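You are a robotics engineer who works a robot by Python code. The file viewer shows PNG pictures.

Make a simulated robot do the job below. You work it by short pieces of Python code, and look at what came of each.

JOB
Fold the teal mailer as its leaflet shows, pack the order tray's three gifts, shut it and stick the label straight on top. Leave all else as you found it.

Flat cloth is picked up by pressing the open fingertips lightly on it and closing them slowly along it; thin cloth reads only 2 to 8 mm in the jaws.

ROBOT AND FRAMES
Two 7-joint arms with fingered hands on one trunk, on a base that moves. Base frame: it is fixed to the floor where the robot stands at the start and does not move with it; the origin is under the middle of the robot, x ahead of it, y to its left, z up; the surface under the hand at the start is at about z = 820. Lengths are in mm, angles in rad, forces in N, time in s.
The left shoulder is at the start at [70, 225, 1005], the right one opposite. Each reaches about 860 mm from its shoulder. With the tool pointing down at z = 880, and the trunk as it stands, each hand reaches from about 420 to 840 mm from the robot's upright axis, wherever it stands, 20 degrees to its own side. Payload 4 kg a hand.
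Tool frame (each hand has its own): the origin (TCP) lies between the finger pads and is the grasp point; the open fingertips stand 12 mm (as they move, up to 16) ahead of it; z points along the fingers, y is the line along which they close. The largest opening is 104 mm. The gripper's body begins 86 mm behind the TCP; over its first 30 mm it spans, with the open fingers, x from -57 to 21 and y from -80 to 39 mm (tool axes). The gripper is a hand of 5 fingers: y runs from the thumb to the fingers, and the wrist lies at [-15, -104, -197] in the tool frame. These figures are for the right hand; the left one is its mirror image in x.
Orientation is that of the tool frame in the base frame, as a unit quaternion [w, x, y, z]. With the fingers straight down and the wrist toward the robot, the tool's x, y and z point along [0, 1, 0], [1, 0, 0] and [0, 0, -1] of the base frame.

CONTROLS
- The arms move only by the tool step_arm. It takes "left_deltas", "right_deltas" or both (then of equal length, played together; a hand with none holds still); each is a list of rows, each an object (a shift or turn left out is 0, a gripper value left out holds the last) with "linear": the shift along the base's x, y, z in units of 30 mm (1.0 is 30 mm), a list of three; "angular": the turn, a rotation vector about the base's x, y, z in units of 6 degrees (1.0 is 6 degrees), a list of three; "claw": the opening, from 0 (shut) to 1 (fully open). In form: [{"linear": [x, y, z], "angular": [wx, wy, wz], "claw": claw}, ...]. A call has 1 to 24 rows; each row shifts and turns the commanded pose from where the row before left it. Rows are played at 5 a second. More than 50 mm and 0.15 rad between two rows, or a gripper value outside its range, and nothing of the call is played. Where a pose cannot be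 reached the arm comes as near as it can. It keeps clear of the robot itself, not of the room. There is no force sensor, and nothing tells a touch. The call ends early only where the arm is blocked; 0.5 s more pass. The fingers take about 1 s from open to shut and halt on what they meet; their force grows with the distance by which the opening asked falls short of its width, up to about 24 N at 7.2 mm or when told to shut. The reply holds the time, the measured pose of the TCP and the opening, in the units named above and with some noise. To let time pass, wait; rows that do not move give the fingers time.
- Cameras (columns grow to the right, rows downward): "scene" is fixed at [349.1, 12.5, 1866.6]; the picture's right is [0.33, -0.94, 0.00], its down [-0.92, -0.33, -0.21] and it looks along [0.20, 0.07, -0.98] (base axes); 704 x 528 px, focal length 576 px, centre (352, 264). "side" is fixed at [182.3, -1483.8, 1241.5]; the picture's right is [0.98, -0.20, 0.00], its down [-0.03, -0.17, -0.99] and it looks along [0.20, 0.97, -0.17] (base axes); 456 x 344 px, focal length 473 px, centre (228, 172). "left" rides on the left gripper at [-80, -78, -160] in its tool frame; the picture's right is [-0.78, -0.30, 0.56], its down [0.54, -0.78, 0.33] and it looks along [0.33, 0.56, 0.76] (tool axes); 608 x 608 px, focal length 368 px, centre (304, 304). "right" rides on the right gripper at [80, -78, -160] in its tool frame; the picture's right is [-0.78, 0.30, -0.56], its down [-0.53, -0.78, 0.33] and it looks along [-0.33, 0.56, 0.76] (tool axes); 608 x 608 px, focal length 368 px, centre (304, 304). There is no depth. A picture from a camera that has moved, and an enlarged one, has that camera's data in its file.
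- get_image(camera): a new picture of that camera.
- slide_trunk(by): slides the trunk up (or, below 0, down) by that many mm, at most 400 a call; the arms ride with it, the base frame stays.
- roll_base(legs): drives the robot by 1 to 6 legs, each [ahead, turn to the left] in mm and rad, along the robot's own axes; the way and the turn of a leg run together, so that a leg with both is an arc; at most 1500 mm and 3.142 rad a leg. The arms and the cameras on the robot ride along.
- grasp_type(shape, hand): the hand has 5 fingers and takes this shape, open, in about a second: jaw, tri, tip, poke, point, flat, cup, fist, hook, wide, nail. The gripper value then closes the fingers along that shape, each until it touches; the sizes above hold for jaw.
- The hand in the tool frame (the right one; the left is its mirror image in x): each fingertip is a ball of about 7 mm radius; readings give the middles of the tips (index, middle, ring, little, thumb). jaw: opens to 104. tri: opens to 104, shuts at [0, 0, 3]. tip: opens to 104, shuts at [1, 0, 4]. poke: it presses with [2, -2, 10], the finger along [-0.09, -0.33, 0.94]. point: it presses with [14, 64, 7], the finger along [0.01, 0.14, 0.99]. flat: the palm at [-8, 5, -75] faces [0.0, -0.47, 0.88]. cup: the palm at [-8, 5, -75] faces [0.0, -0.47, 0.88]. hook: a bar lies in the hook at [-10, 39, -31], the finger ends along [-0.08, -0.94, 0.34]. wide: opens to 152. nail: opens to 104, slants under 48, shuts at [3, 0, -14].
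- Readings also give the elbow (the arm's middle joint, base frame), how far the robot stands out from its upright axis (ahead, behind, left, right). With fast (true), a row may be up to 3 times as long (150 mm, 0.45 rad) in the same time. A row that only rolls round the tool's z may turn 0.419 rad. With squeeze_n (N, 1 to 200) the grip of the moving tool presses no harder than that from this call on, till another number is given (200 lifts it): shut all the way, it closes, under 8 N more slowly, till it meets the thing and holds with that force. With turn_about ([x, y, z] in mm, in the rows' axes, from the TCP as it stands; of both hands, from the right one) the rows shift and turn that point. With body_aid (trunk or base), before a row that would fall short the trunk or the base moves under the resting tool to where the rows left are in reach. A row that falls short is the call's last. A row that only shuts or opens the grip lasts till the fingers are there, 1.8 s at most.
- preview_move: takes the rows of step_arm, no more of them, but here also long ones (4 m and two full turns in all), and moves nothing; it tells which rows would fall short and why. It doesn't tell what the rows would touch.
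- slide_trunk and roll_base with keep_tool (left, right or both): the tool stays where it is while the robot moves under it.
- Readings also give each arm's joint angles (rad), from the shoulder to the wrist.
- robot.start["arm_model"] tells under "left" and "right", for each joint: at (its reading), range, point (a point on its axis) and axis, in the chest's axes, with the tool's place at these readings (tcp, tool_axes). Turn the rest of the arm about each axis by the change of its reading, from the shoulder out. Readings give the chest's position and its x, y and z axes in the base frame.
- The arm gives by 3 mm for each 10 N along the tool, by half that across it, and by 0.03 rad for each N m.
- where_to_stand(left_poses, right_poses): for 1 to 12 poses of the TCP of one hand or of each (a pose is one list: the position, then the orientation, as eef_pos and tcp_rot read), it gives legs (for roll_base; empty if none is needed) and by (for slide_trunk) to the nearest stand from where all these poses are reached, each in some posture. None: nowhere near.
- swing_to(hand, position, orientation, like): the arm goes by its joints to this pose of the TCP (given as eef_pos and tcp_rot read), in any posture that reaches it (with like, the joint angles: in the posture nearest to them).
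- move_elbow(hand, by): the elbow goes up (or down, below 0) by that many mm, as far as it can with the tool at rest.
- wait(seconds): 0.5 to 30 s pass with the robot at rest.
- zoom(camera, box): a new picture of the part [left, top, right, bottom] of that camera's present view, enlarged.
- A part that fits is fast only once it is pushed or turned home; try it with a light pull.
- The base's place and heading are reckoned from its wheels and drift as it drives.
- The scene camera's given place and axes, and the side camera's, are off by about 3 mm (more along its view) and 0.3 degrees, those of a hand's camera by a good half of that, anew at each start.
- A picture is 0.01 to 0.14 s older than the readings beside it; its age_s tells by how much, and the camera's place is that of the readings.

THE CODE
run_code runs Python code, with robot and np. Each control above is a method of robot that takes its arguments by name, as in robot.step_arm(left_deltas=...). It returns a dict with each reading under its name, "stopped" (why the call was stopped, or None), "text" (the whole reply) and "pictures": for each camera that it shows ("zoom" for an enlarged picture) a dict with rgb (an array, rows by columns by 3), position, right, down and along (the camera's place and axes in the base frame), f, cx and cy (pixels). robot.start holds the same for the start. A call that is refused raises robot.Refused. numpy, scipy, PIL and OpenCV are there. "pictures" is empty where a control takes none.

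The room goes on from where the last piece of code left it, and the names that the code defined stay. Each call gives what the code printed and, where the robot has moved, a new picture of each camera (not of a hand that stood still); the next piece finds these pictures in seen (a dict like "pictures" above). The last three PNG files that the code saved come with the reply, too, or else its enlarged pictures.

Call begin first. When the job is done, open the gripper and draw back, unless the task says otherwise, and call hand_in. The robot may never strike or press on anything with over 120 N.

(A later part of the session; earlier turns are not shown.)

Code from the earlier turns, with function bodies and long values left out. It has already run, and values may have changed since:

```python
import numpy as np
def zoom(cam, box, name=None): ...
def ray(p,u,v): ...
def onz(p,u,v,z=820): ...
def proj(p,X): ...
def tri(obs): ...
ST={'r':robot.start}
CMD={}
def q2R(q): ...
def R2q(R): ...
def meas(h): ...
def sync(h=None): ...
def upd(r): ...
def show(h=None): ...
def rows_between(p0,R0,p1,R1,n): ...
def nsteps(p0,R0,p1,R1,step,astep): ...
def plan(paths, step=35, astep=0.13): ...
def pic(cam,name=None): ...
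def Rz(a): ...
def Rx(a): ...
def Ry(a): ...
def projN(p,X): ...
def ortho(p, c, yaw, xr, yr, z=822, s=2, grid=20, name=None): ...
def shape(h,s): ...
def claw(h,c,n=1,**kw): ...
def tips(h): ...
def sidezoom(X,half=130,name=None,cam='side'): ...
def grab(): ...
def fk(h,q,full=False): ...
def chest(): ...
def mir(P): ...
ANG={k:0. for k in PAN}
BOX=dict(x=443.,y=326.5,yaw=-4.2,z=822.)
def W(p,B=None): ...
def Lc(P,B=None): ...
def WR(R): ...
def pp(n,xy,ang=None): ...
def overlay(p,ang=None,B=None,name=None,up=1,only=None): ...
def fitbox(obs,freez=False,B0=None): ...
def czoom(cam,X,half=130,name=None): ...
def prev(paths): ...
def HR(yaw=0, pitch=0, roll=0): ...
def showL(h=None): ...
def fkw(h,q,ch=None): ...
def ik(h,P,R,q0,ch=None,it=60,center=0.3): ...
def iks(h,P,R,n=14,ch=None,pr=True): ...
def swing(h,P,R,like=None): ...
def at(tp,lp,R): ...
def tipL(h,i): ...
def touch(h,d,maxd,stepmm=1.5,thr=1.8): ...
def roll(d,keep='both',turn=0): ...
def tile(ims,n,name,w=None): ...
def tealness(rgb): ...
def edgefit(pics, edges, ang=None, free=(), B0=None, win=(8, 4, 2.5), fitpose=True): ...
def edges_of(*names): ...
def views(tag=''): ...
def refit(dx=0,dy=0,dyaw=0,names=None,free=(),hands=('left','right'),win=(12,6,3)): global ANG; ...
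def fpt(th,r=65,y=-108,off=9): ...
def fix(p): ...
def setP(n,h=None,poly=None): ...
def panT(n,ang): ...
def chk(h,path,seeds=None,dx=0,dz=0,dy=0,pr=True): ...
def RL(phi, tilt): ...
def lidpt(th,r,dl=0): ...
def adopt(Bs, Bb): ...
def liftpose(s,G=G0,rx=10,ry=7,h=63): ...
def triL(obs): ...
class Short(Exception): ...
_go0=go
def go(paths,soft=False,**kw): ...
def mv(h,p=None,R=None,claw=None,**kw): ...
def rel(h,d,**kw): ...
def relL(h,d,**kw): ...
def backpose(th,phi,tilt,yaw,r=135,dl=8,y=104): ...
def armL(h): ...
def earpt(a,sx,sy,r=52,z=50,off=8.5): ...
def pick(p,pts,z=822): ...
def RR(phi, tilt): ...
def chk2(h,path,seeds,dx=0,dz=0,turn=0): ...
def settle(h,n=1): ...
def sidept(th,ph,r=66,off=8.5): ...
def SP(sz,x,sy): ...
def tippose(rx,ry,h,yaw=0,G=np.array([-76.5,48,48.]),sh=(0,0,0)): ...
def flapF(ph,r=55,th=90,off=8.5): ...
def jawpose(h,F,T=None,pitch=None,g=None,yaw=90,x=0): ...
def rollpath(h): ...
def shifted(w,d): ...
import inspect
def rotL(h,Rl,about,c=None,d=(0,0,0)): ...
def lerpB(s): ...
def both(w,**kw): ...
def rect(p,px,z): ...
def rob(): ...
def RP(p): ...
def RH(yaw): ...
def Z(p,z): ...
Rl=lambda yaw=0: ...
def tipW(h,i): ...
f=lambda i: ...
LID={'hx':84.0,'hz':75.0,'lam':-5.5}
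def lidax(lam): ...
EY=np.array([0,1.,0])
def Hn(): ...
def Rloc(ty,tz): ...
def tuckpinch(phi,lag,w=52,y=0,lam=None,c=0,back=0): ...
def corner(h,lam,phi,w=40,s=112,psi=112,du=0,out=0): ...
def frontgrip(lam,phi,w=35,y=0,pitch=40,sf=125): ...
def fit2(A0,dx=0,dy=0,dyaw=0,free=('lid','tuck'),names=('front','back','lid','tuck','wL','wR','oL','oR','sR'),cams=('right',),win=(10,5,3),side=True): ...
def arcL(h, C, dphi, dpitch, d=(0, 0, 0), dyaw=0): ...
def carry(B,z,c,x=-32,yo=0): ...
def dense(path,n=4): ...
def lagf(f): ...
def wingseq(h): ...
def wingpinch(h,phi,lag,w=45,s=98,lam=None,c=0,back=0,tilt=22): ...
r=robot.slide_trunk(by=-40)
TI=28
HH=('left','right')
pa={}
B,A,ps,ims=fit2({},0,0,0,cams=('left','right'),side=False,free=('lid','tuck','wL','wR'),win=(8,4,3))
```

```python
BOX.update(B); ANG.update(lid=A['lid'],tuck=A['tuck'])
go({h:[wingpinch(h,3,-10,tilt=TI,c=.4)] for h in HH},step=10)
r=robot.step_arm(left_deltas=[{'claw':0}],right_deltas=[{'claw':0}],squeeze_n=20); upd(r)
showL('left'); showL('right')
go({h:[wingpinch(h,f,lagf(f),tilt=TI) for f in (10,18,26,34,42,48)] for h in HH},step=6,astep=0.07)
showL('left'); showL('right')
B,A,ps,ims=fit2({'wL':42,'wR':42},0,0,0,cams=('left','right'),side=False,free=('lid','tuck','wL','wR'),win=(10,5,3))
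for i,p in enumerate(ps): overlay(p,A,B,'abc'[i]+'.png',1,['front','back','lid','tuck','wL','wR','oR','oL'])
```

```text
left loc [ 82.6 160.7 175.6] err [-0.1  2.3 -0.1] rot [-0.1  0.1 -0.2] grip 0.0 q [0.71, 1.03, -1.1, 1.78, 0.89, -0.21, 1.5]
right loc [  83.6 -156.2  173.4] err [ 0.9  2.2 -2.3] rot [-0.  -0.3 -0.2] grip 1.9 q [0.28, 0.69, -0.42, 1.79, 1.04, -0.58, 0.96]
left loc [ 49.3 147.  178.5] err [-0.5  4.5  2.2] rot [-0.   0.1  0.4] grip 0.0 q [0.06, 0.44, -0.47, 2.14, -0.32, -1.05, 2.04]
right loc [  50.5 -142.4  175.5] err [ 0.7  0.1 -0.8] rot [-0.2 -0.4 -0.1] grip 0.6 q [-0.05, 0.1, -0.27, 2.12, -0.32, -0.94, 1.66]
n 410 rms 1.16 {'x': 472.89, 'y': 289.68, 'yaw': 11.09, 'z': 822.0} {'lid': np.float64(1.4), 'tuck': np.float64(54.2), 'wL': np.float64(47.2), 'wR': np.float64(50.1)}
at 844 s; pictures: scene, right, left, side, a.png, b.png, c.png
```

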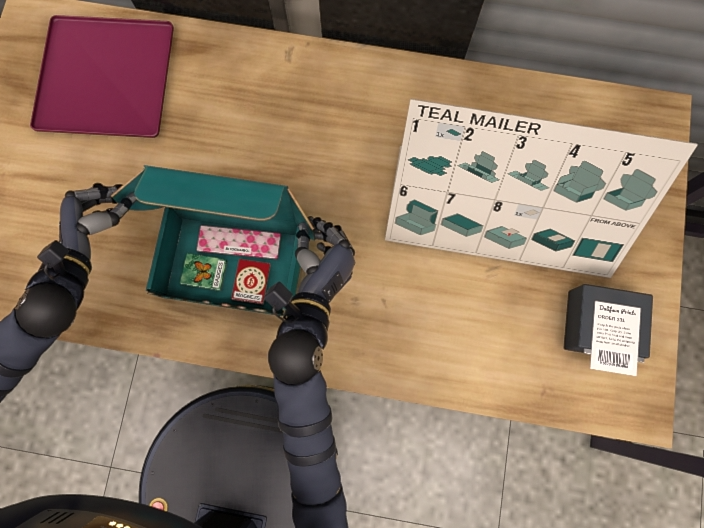

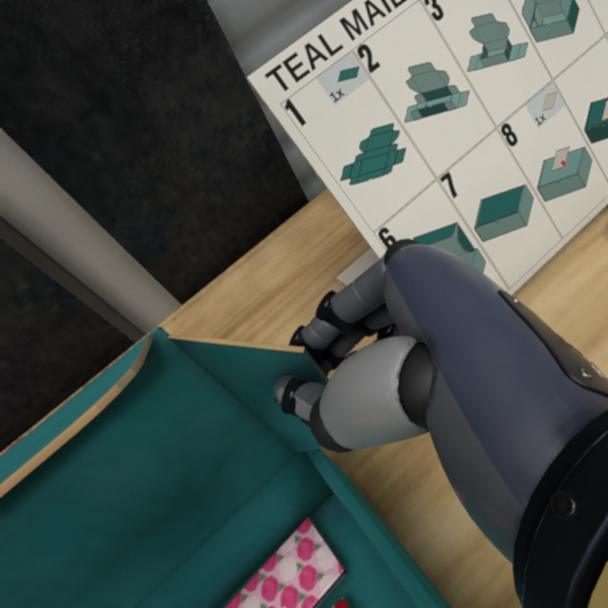

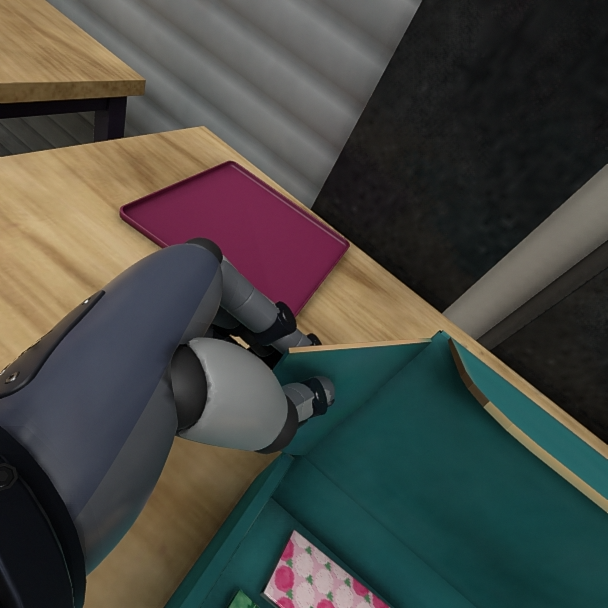

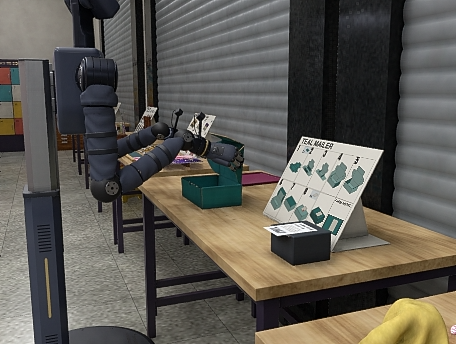

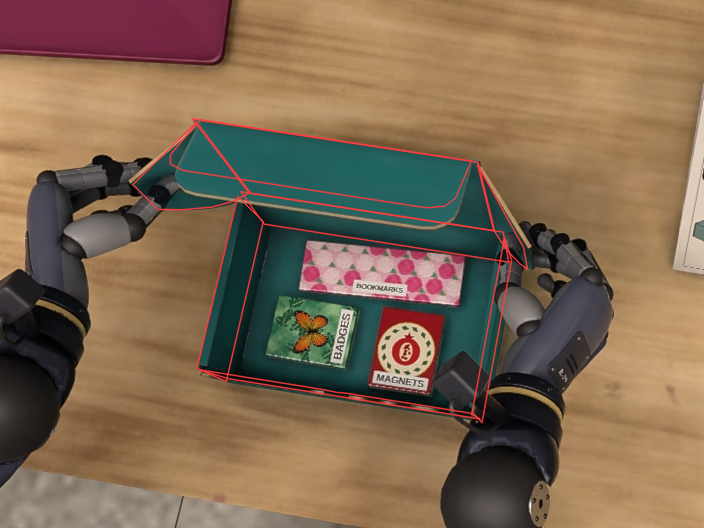

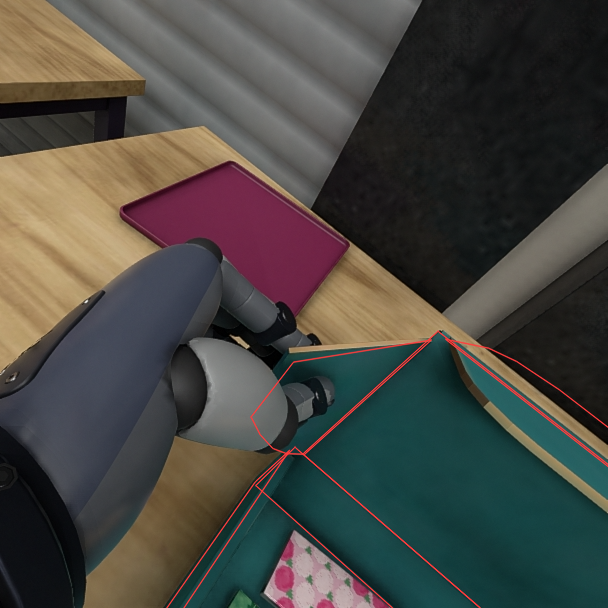

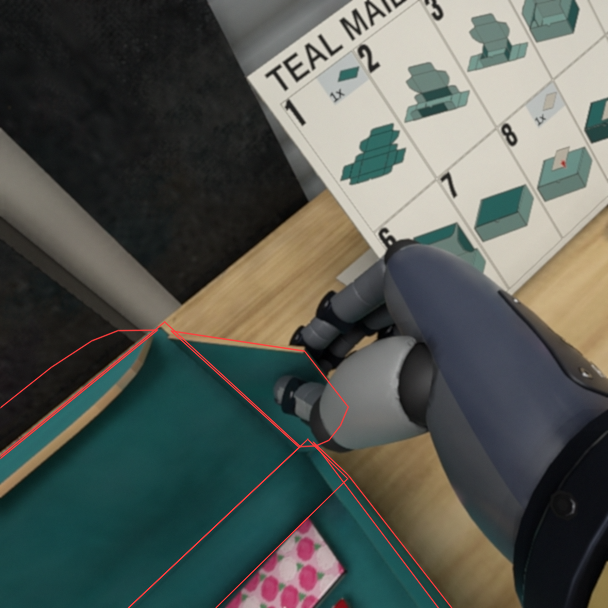

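```python
go({h:[wingpinch(h,f,lagf(f),tilt=TI) for f in (56,64,72,80,88,96)] for h in HH},step=6,astep=0.07)
showL('left'); showL('right')
B,A,ps,ims=fit2({'wL':90,'wR':92,'tuck':70},-6,-1,1,cams=('left','right'),side=False,free=('lid','wL','wR'),win=(10,5,3))
for i,p in enumerate(ps): overlay(p,A,B,'abc'[i]+'.png',1,['front','back','lid','tuck','wL','wR','oR','oL'])
```

```text
left loc [ 36.9 113.2 177.5] err [-1.2  6.6  1. ] rot [-0.  -0.3  0.8] grip 0.0 q [0.14, 0.18, -0.71, 2.04, -0.82, -1.48, 2.29]
right loc [  37.5 -108.2  176.7] err [-0.5 -1.6  0.2] rot [-0.3 -0.5 -0.9] grip 0.8 q [0.08, 0.04, -0.64, 2.0, -0.92, -1.38, 2.21]
n 339 rms 1.26 {'x': 475.83, 'y': 283.67, 'yaw': 12.24, 'z': 822.0} {'lid': np.float64(1.5), 'wL': np.float64(86.0), 'wR': np.float64(95.9)}
at 847 s; pictures: scene, right, left, side, a.png, b.png, c.png
```

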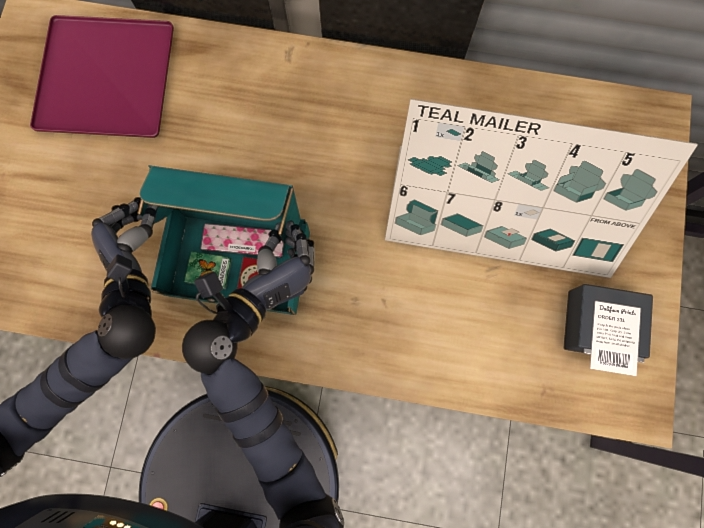

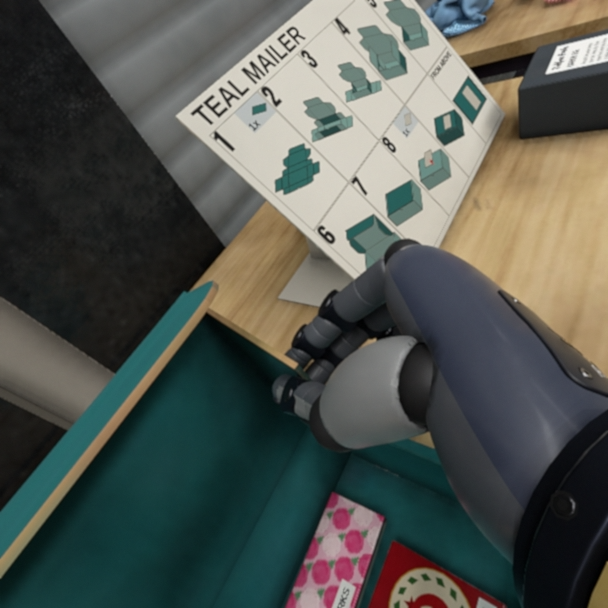

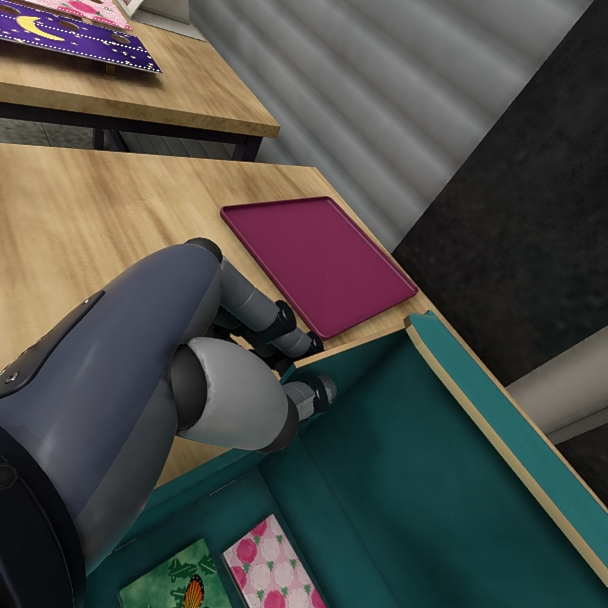

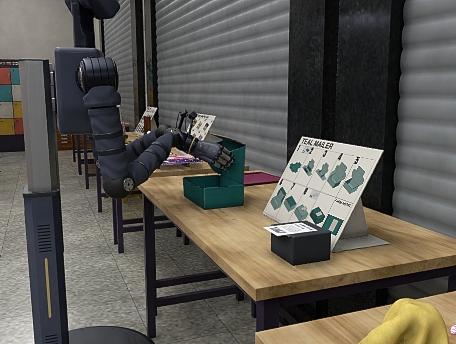

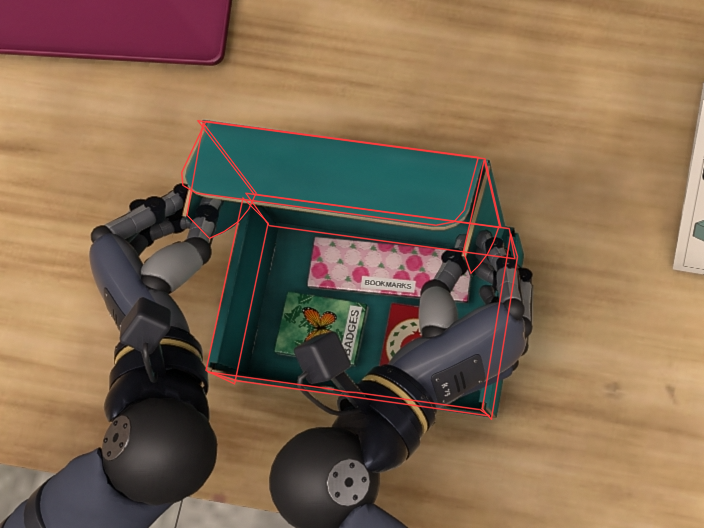

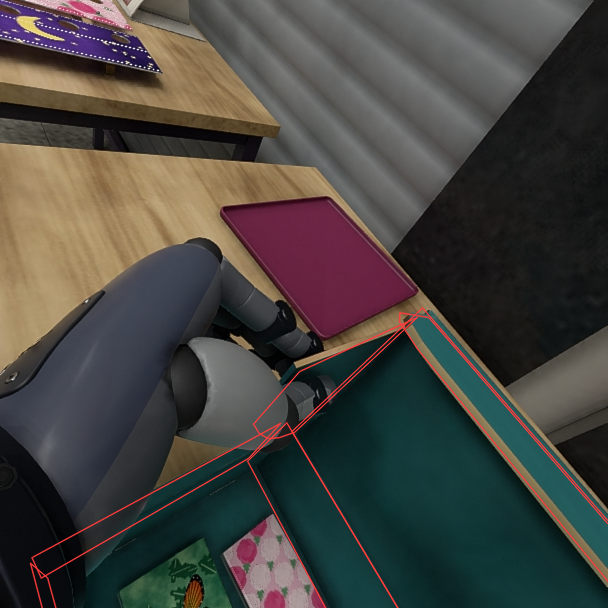

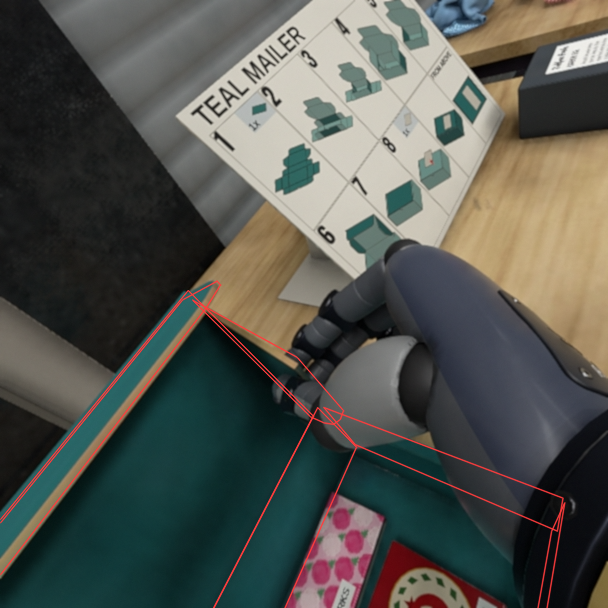

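```python
pa={'left':[wingpinch('left',f,l,tilt=TI) for f,l in ((100,20),(104,18),(108,18))],'right':[wingpinch('right',f,l,tilt=TI) for f,l in ((97,28),(98,33),(99,36))]}
_=prev(pa)
go(pa,step=5,astep=0.06)
showL('left'); showL('right')
B,A,ps,ims=fit2({'wL':98,'wR':98,'tuck':70},-6,-8,2,cams=(),side=True,free=('lid','wL','wR'),win=(10,5,3))
czoom('scene',W([40,0,150]),190,'a.png')
czoom('side',W([0,0,100]),200,'b.png')
overlay(ps[0],A,B,'c.png',1,['front','back','lid','tuck','wL','wR','oR','oL'])
```

```text
every row is in reach
left fingertips at the last pose, as now bent (base frame): [[510.0, 401.0, 1001.0], [500.0, 400.0, 987.0], [488.0, 399.0, 975.0], [472.0, 392.0, 967.0], [507.0, 389.0, 998.0]]
right fingertips at the last pose, as now bent (base frame): [[542.0, 196.0, 998.0], [537.0, 193.0, 985.0], [525.0, 187.0, 974.0], [513.0, 178.0, 966.0], [533.0, 205.0, 997.0]]
left loc [ 37.6 102.6 177. ] err [-2.2  6.1  0.6] rot [-0.1 -0.2  0.8] grip 0.0 q [0.24, 0.01, -0.77, 1.84, -1.02, -1.73, 2.41]
right loc [  38.1 -106.6  177.2] err [-0.5 -1.8  0.7] rot [-0.4 -0.6 -1.2] grip 0.8 q [0.12, 0.23, -0.68, 2.08, -0.7, -1.31, 2.2]
n 458 rms 1.02 {'x': 477.64, 'y': 287.34, 'yaw': 12.04, 'z': 822.0} {'lid': np.float64(2.5), 'wL': np.float64(101.3), 'wR': np.float64(92.4)}
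at 849 s; pictures: scene, right, left, side, a.png, b.png, c.png
```

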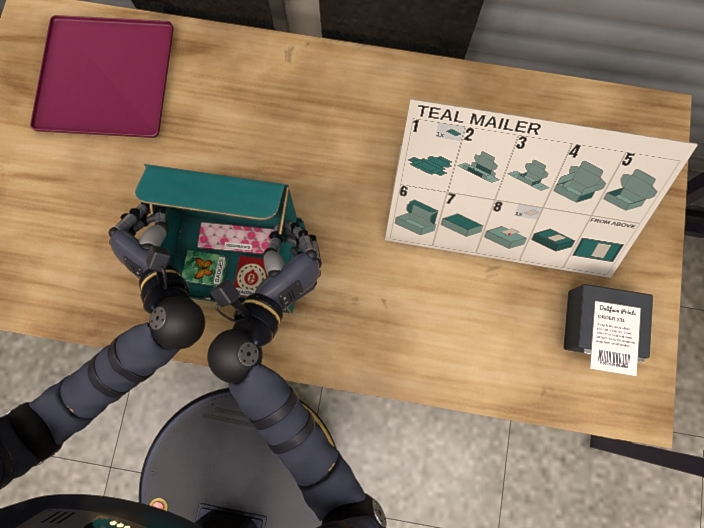

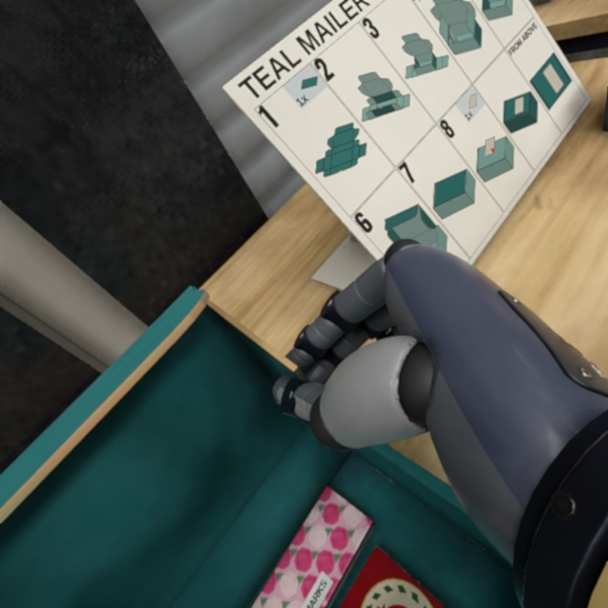

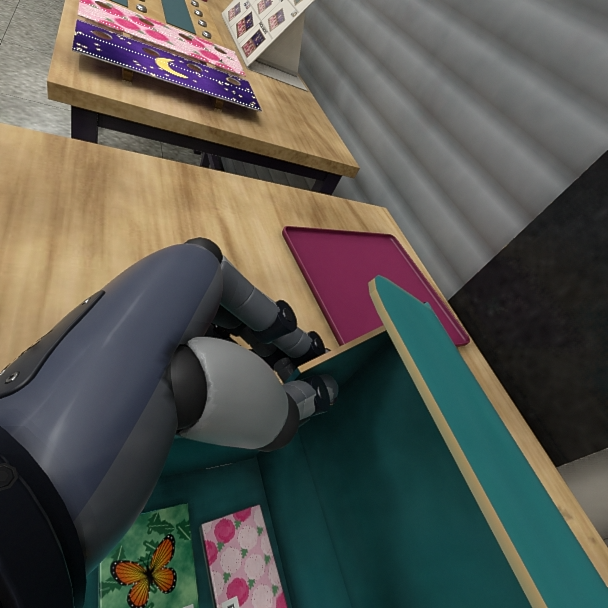

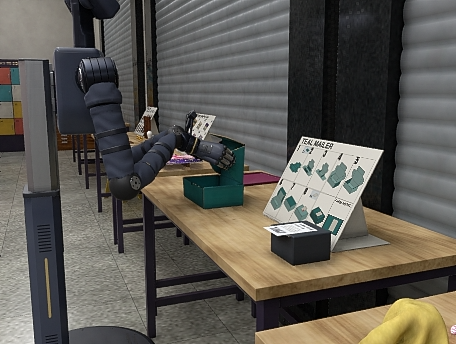

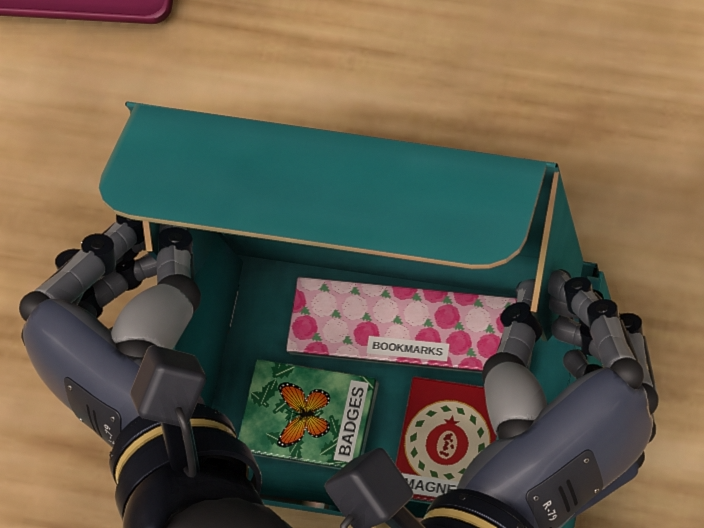

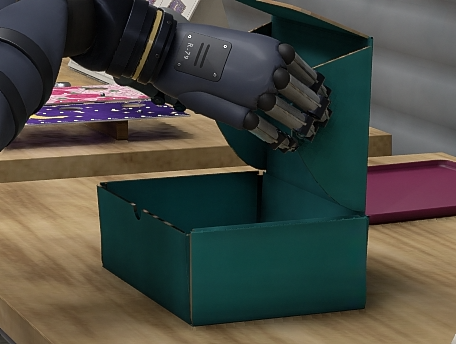

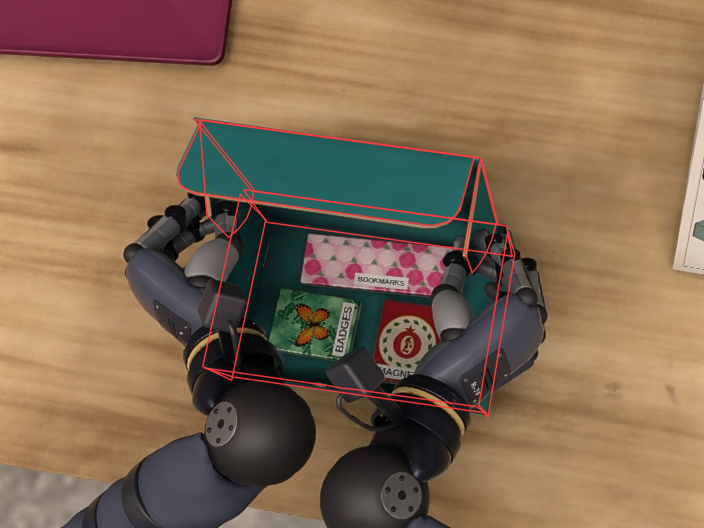

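```python
pa={'left':[wingpinch('left',f,l,tilt=TI) for f,l in ((107,26),(106,33),(105,38))],'right':[wingpinch('right',f,l,tilt=TI) for f,l in ((101,30),(104,24),(106,20))]}
go(pa,step=5,astep=0.06)
showL('left'); showL('right')
B,A,ps,ims=fit2({'wL':95,'wR':104,'tuck':70},-4,-2,2,cams=(),side=True,free=('lid','wL','wR'),win=(10,5,3))
overlay(ps[0],A,B,'c.png',1,['front','back','lid','tuck','wL','wR','oR','oL'])
pa={'left':[wingpinch('left',f,l,tilt=TI) for f,l in ((95,28),(85,20),(75,12))],'right':[wingpinch('right',f,l,tilt=TI) for f,l in ((95,18),(85,15),(73,12))]}
go(pa,step=6,astep=0.07)
r=robot.step_arm(left_deltas=[{'claw':0.3}],right_deltas=[{'claw':0.3}]); upd(r)
go({h:[wingpinch(h,72,12,w=95,tilt=TI,c=.3)] for h in HH},step=10)
showL('left'); showL('right')
B,A,ps,ims=fit2({'wL':70,'wR':72,'tuck':70},-4,-2,2,cams=('left','right'),side=False,free=('lid','wL','wR'),win=(10,5,3))
for i,p in enumerate(ps[:2]): overlay(p,A,B,'ab'[i]+'.png',1,['front','back','lid','tuck','wL','wR','oR','oL'])
```

```text
left loc [ 39.1 108.2 176.9] err [-0.4  8.1  0.5] rot [-0.1  0.2  1.2] grip 0.0 q [0.18, 0.27, -0.74, 2.07, -0.69, -1.43, 2.29]
right loc [ 39.2 -99.1 175.2] err [-0.2 -0.8 -1.2] rot [-0.5 -0.4 -1.2] grip 0.0 q [0.25, 0.02, -0.8, 1.85, -0.99, -1.7, 2.4]
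n 508 rms 1.06 {'x': 480.65, 'y': 280.09, 'yaw': 10.52, 'z': 822.0} {'lid': np.float64(3.4), 'wL': np.float64(73.2), 'wR': np.float64(112.7)}
left loc [ -9.8 142.8 178.3] err [-2.5  1.4  1. ] rot [ 0.2  0.1 -0.1] grip 30.9 q [0.03, 0.52, -0.69, 2.28, -0.56, -1.31, 2.3]
right loc [  -8.3 -139.6  177. ] err [-1.   1.8 -0.3] rot [ 0.1 -0.2 -0.2] grip 31.1 q [0.06, 0.49, -0.73, 2.26, -0.6, -1.33, 2.31]
n 406 rms 1.22 {'x': 480.44, 'y': 284.28, 'yaw': 12.2, 'z': 822.0} {'lid': np.float64(4.1), 'wL': np.float64(72.5), 'wR': np.float64(74.9)}
at 856 s; pictures: scene, right, left, side, c.png, a.png, b.png
```

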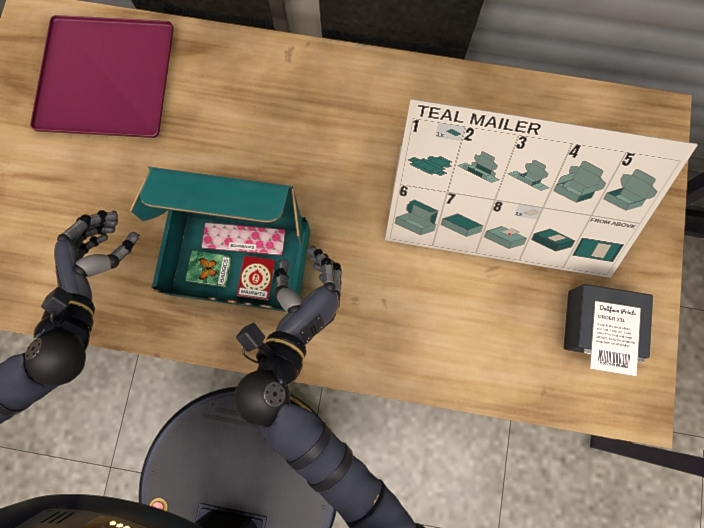

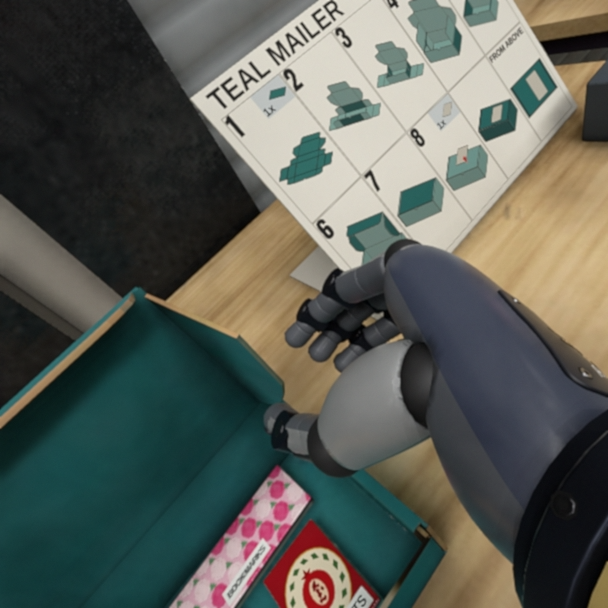

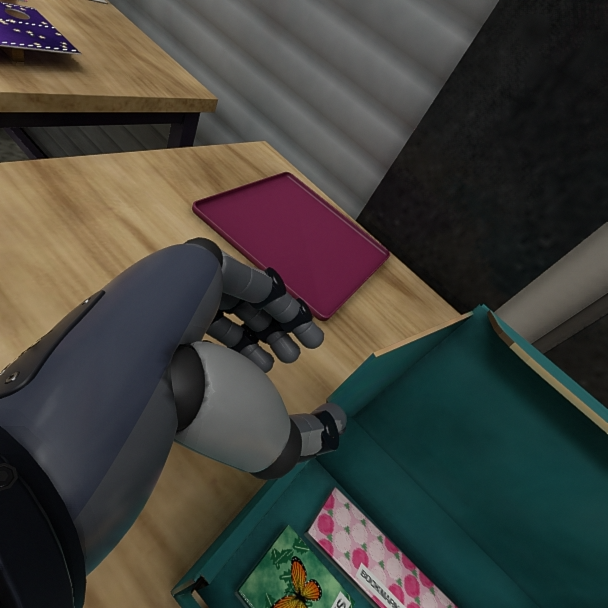

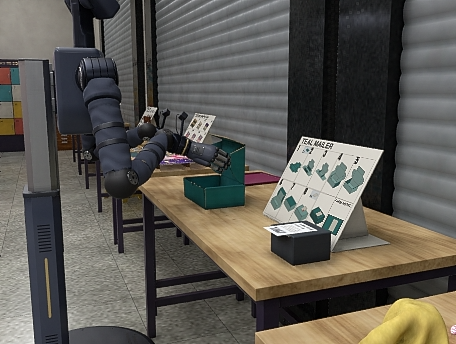

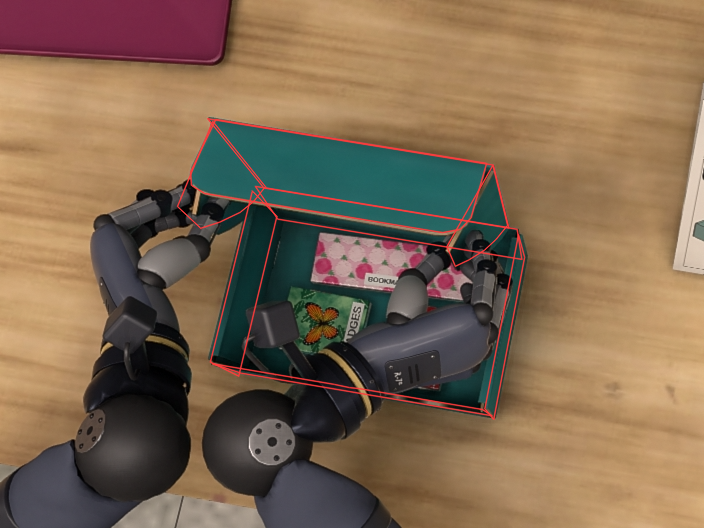

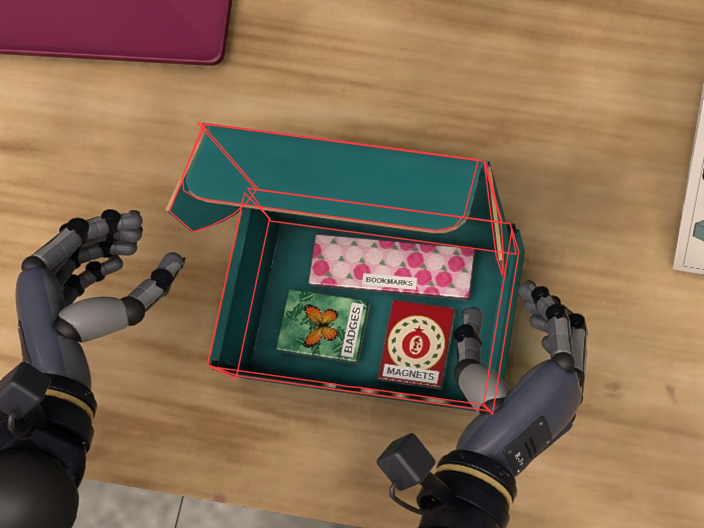

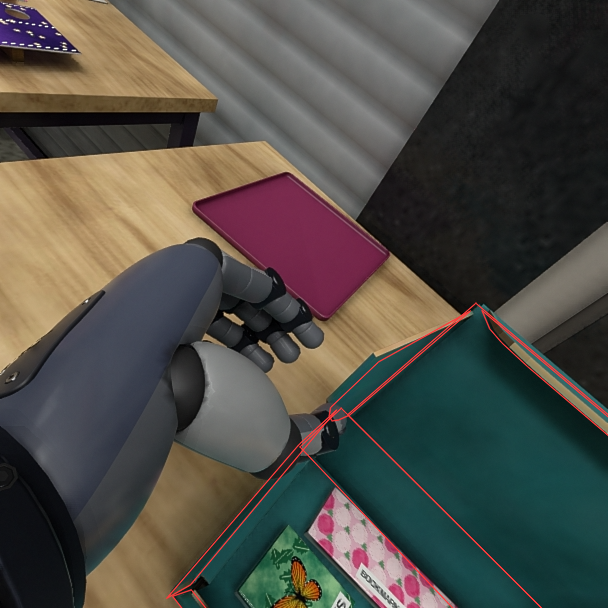

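```python
BOX.update(B); ANG.update(lid=A['lid'],wL=69,wR=76); LID['lam']=-1.5
WW={'left':43,'right':37}; SG={'left':1,'right':-1}
pa={}
for h in HH:
    a=corner(h,-1.5,75,w=WW[h],du=12,out=45); cur=CMD[h]
    pa[h]=[(W([-15,SG[h]*200,182]),cur[1],.3),(W([35,SG[h]*200,188]),a[1],a[2]),a]
_=prev({h:pa[h]+[corner(h,l,102,w=WW[h]) for l in (0,20,40,55)] for h in HH})
go(pa,step=18,astep=0.1); showL('left'); showL('right')
B,A,ps,ims=fit2({},0,0,0,cams=('left','right'),side=False,free=('lid','wL','wR'),win=(8,4,3))
for i,p in enumerate(ps): overlay(p,A,B,'abc'[i]+'.png',1,['front','back','lid','tuck','wL','wR','oR','oL'])
```

```text
every row is in reach
left fingertips at the last pose, as now bent (base frame): [[450.0, 372.0, 967.0], [463.0, 375.0, 957.0], [477.0, 381.0, 950.0], [490.0, 394.0, 947.0], [427.0, 385.0, 929.0]]
right fingertips at the last pose, as now bent (base frame): [[491.0, 193.0, 969.0], [505.0, 196.0, 960.0], [519.0, 196.0, 952.0], [538.0, 188.0, 949.0], [477.0, 171.0, 930.0]]
left loc [ 78.  166.6 187.3] err [-0.8  0.6 -0.9] rot [ 0. -0. -0.] grip 50.0 q [0.74, 0.74, -1.01, 1.05, -0.3, 1.07, 2.79]
right loc [  82.3 -161.8  186.3] err [ 0.6  3.8 -1.8] rot [ 0.4 -0.1 -0.3] grip 41.5 q [0.9, 0.63, -1.21, 0.8, -0.2, 1.24, 2.74]
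n 523 rms 0.90 {'x': 479.12, 'y': 283.43, 'yaw': 11.9, 'z': 822.0} {'lid': np.float64(3.6), 'wL': np.float64(72.0), 'wR': np.float64(74.5)}
at 861 s; pictures: scene, right, left, side, a.png, b.png, c.png
```

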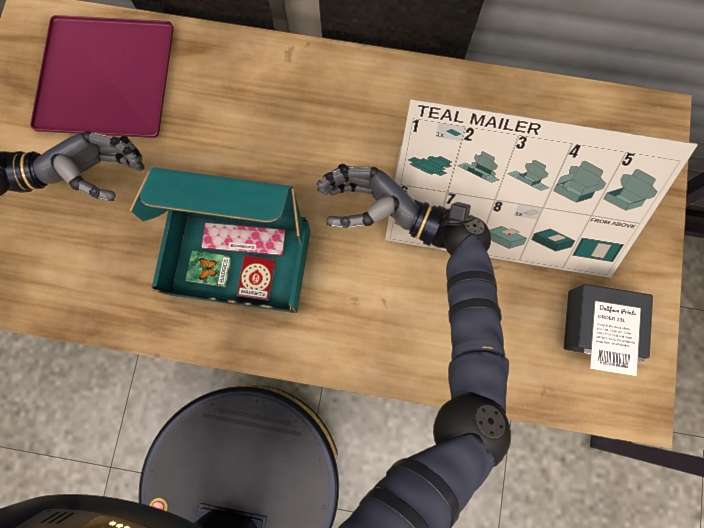

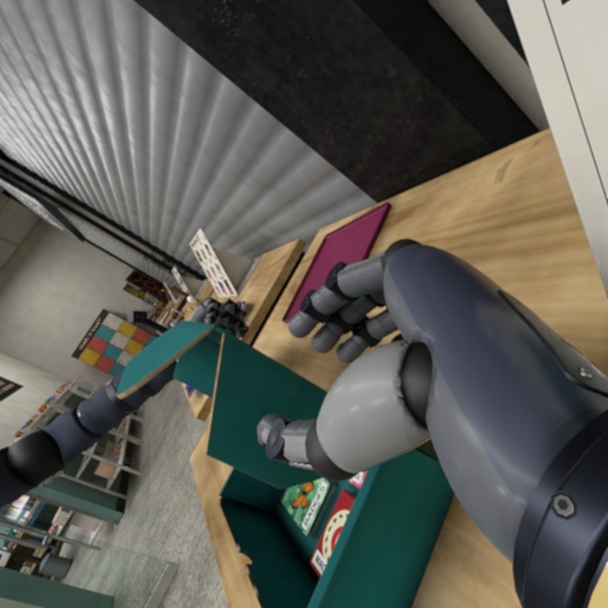

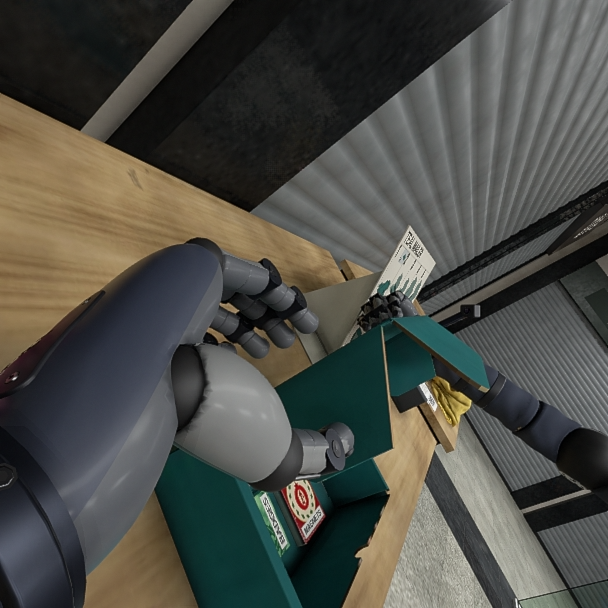

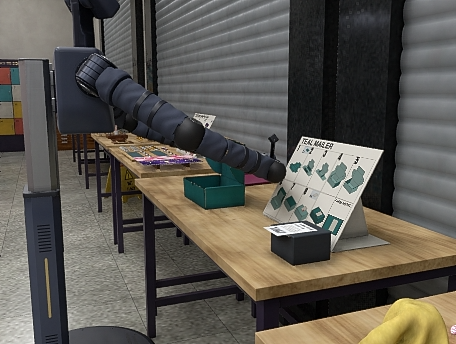

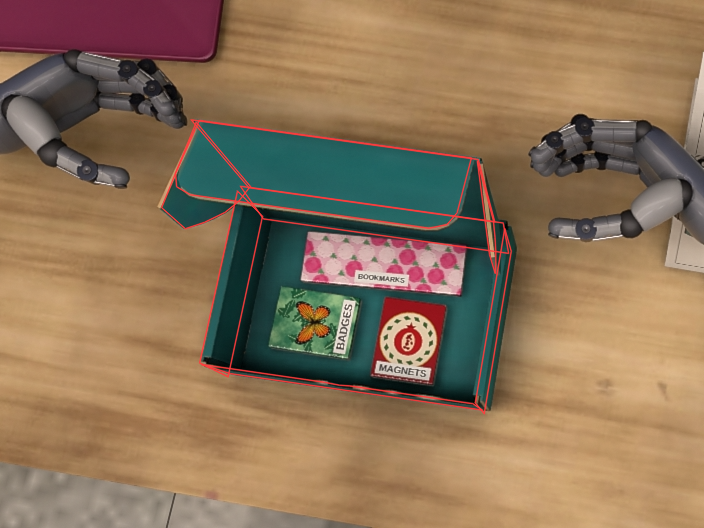

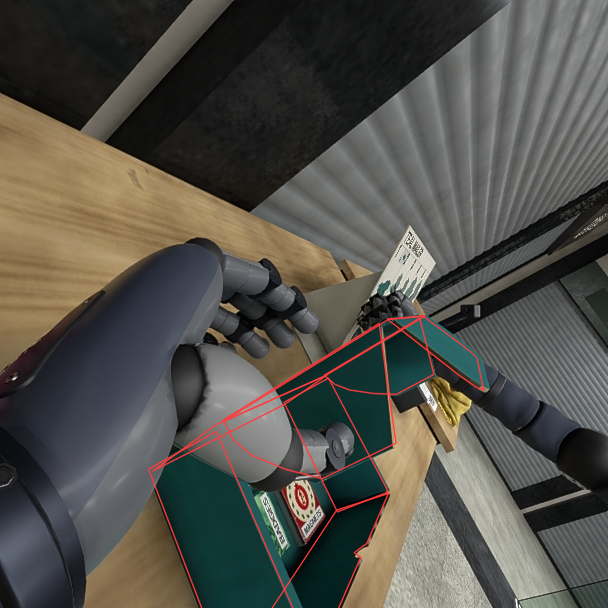

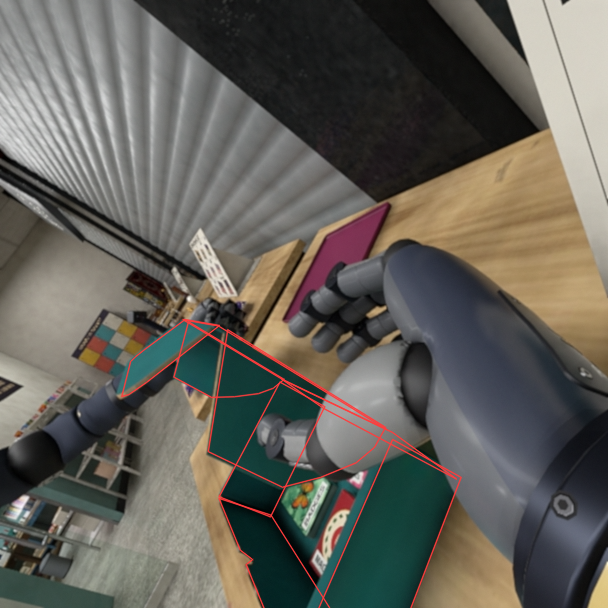

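```python
BOX.update(B); ANG.update(lid=A['lid'],wL=A['wL'],wR=A['wR']); LID['lam']=-1.9
WW={'left':42,'right':40}
go({h:[corner(h,-1.9,70,w=WW[h],du=8,out=5)]+[corner(h,-1.9,f,w=WW[h],du=d) for f,d in ((80,5),(90,2),(102,0))] for h in HH},step=6,astep=0.07)
showL('left'); showL('right')
for h in HH: print([np.round(tipL(h,i),1).tolist() for i in (0,4)])
B,A,ps,ims=fit2({'wL':95,'wR':97},0,0,0,cams=('left','right'),side=False,free=('lid','wL','wR'),win=(8,4,3))
overlay(ps[0],A,B,'a.png',1,['front','back','lid','tuck','wL','wR','oR','oL'])
czoom('scene',W([40,0,150]),190,'b.png')
```

```text
left loc [ 72.9 105.7 187.3] err [ 1.1  2.7 -1.2] rot [-0.2  0.   0.1] grip 41.1 q [0.73, 0.69, -1.04, 1.18, -0.32, 0.9, 2.8]
right loc [  72.9 -103.2  185.5] err [ 0.   0.6 -2.9] rot [ 0.4 -0.  -0. ] grip 39.2 q [0.87, 0.64, -1.22, 1.0, -0.2, 1.04, 2.74]
[[97.5, 91.7, 192.6], [44.4, 114.3, 188.0]]
[[96.5, -88.7, 191.0], [46.6, -110.3, 186.0]]
n 507 rms 0.98 {'x': 480.62, 'y': 279.11, 'yaw': 12.21, 'z': 822.0} {'lid': np.float64(4.1), 'wL': np.float64(92.4), 'wR': np.float64(100.7)}
at 865 s; pictures: scene, right, left, side, a.png, b.png
```

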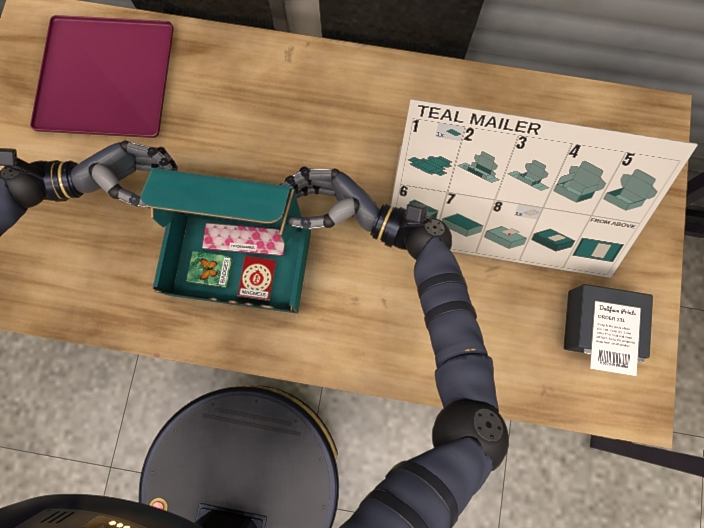

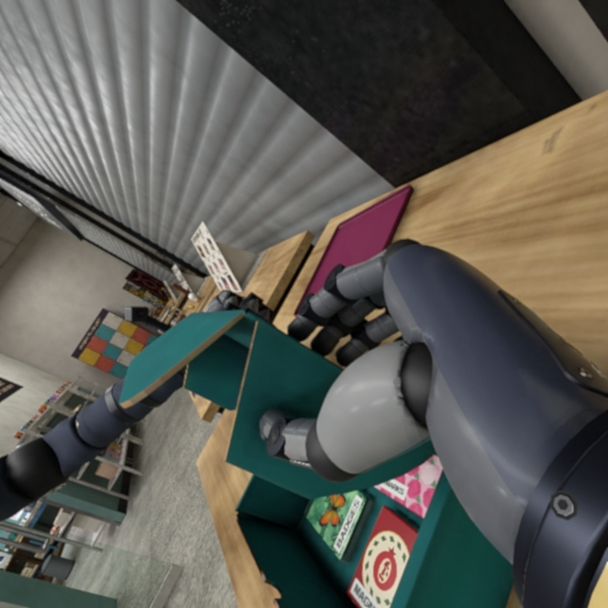

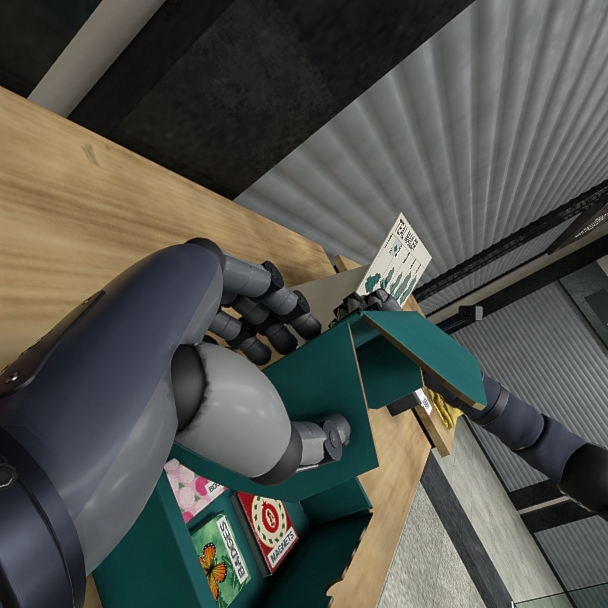

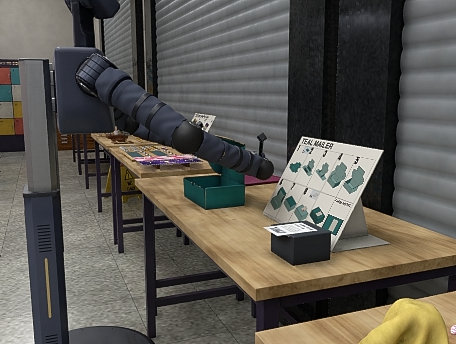

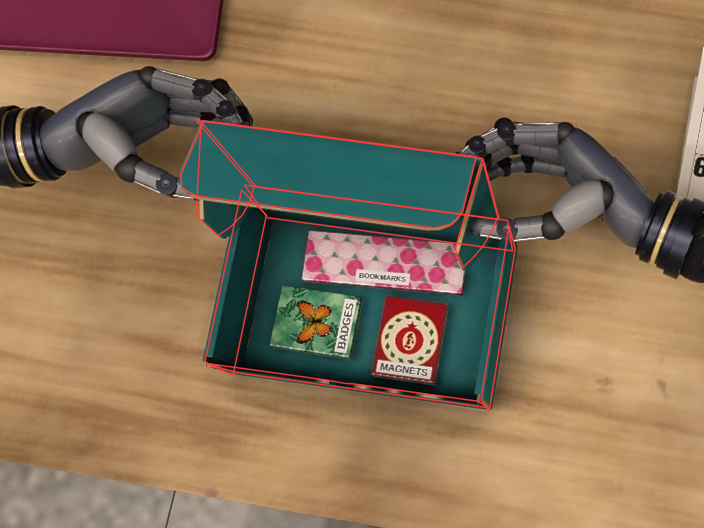

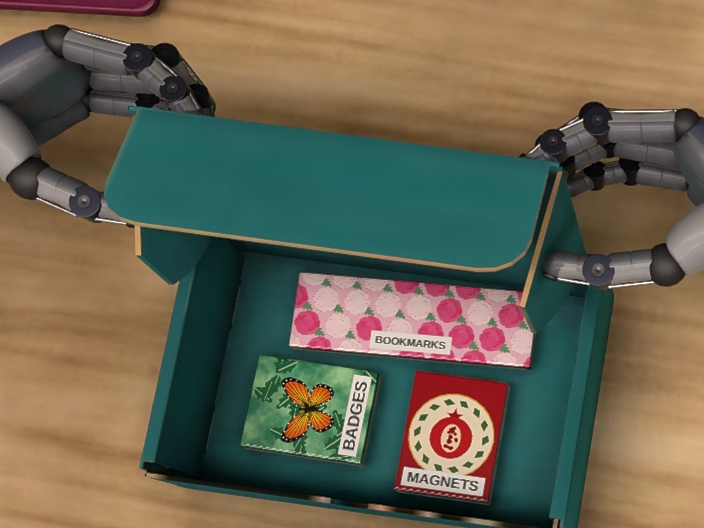

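```python
PH={'left':108,'right':102}
go({h:[corner(h,-1.9,PH[h],w=WW[h])] for h in HH},step=4)
go({h:[corner(h,l,PH[h],w=WW[h]) for l in (4,10,16,22,28)] for h in HH},step=6,astep=0.05)
showL('left'); showL('right')
B,A,ps,ims=fit2({'wL':98,'wR':100,'lid':32},0,-4,0,cams=('left','right'),side=True,free=('lid','wL','wR','back'),win=(10,5,3))
overlay(ps[0],A,B,'a.png',1,['front','back','lid','tuck','wL','wR','oR','oL'])
overlay(ps[1],A,B,'b.png',1,['front','back','lid','tuck','wL','wR','oR','oL'])
```

```text
left loc [ 17.7 101.2 166.7] err [ 0.2  2.7 -0.8] rot [ 0.2 -0.1 -0. ] grip 37.4 q [0.52, 0.7, -0.86, 1.3, -0.34, 0.96, 2.24]
right loc [  20.2 -102.6  165.1] err [ 2.   1.2 -2.8] rot [ 0.  -0.1 -0.1] grip 38.8 q [0.67, 0.68, -1.03, 1.15, -0.23, 1.08, 2.19]
n 620 rms 0.98 {'x': 478.7, 'y': 276.69, 'yaw': 12.31, 'z': 822.0} {'lid': np.float64(22.5), 'wL': np.float64(89.6), 'wR': np.float64(104.2), 'back': np.float64(90.3)}
at 869 s; pictures: scene, right, left, side, a.png, b.png
```

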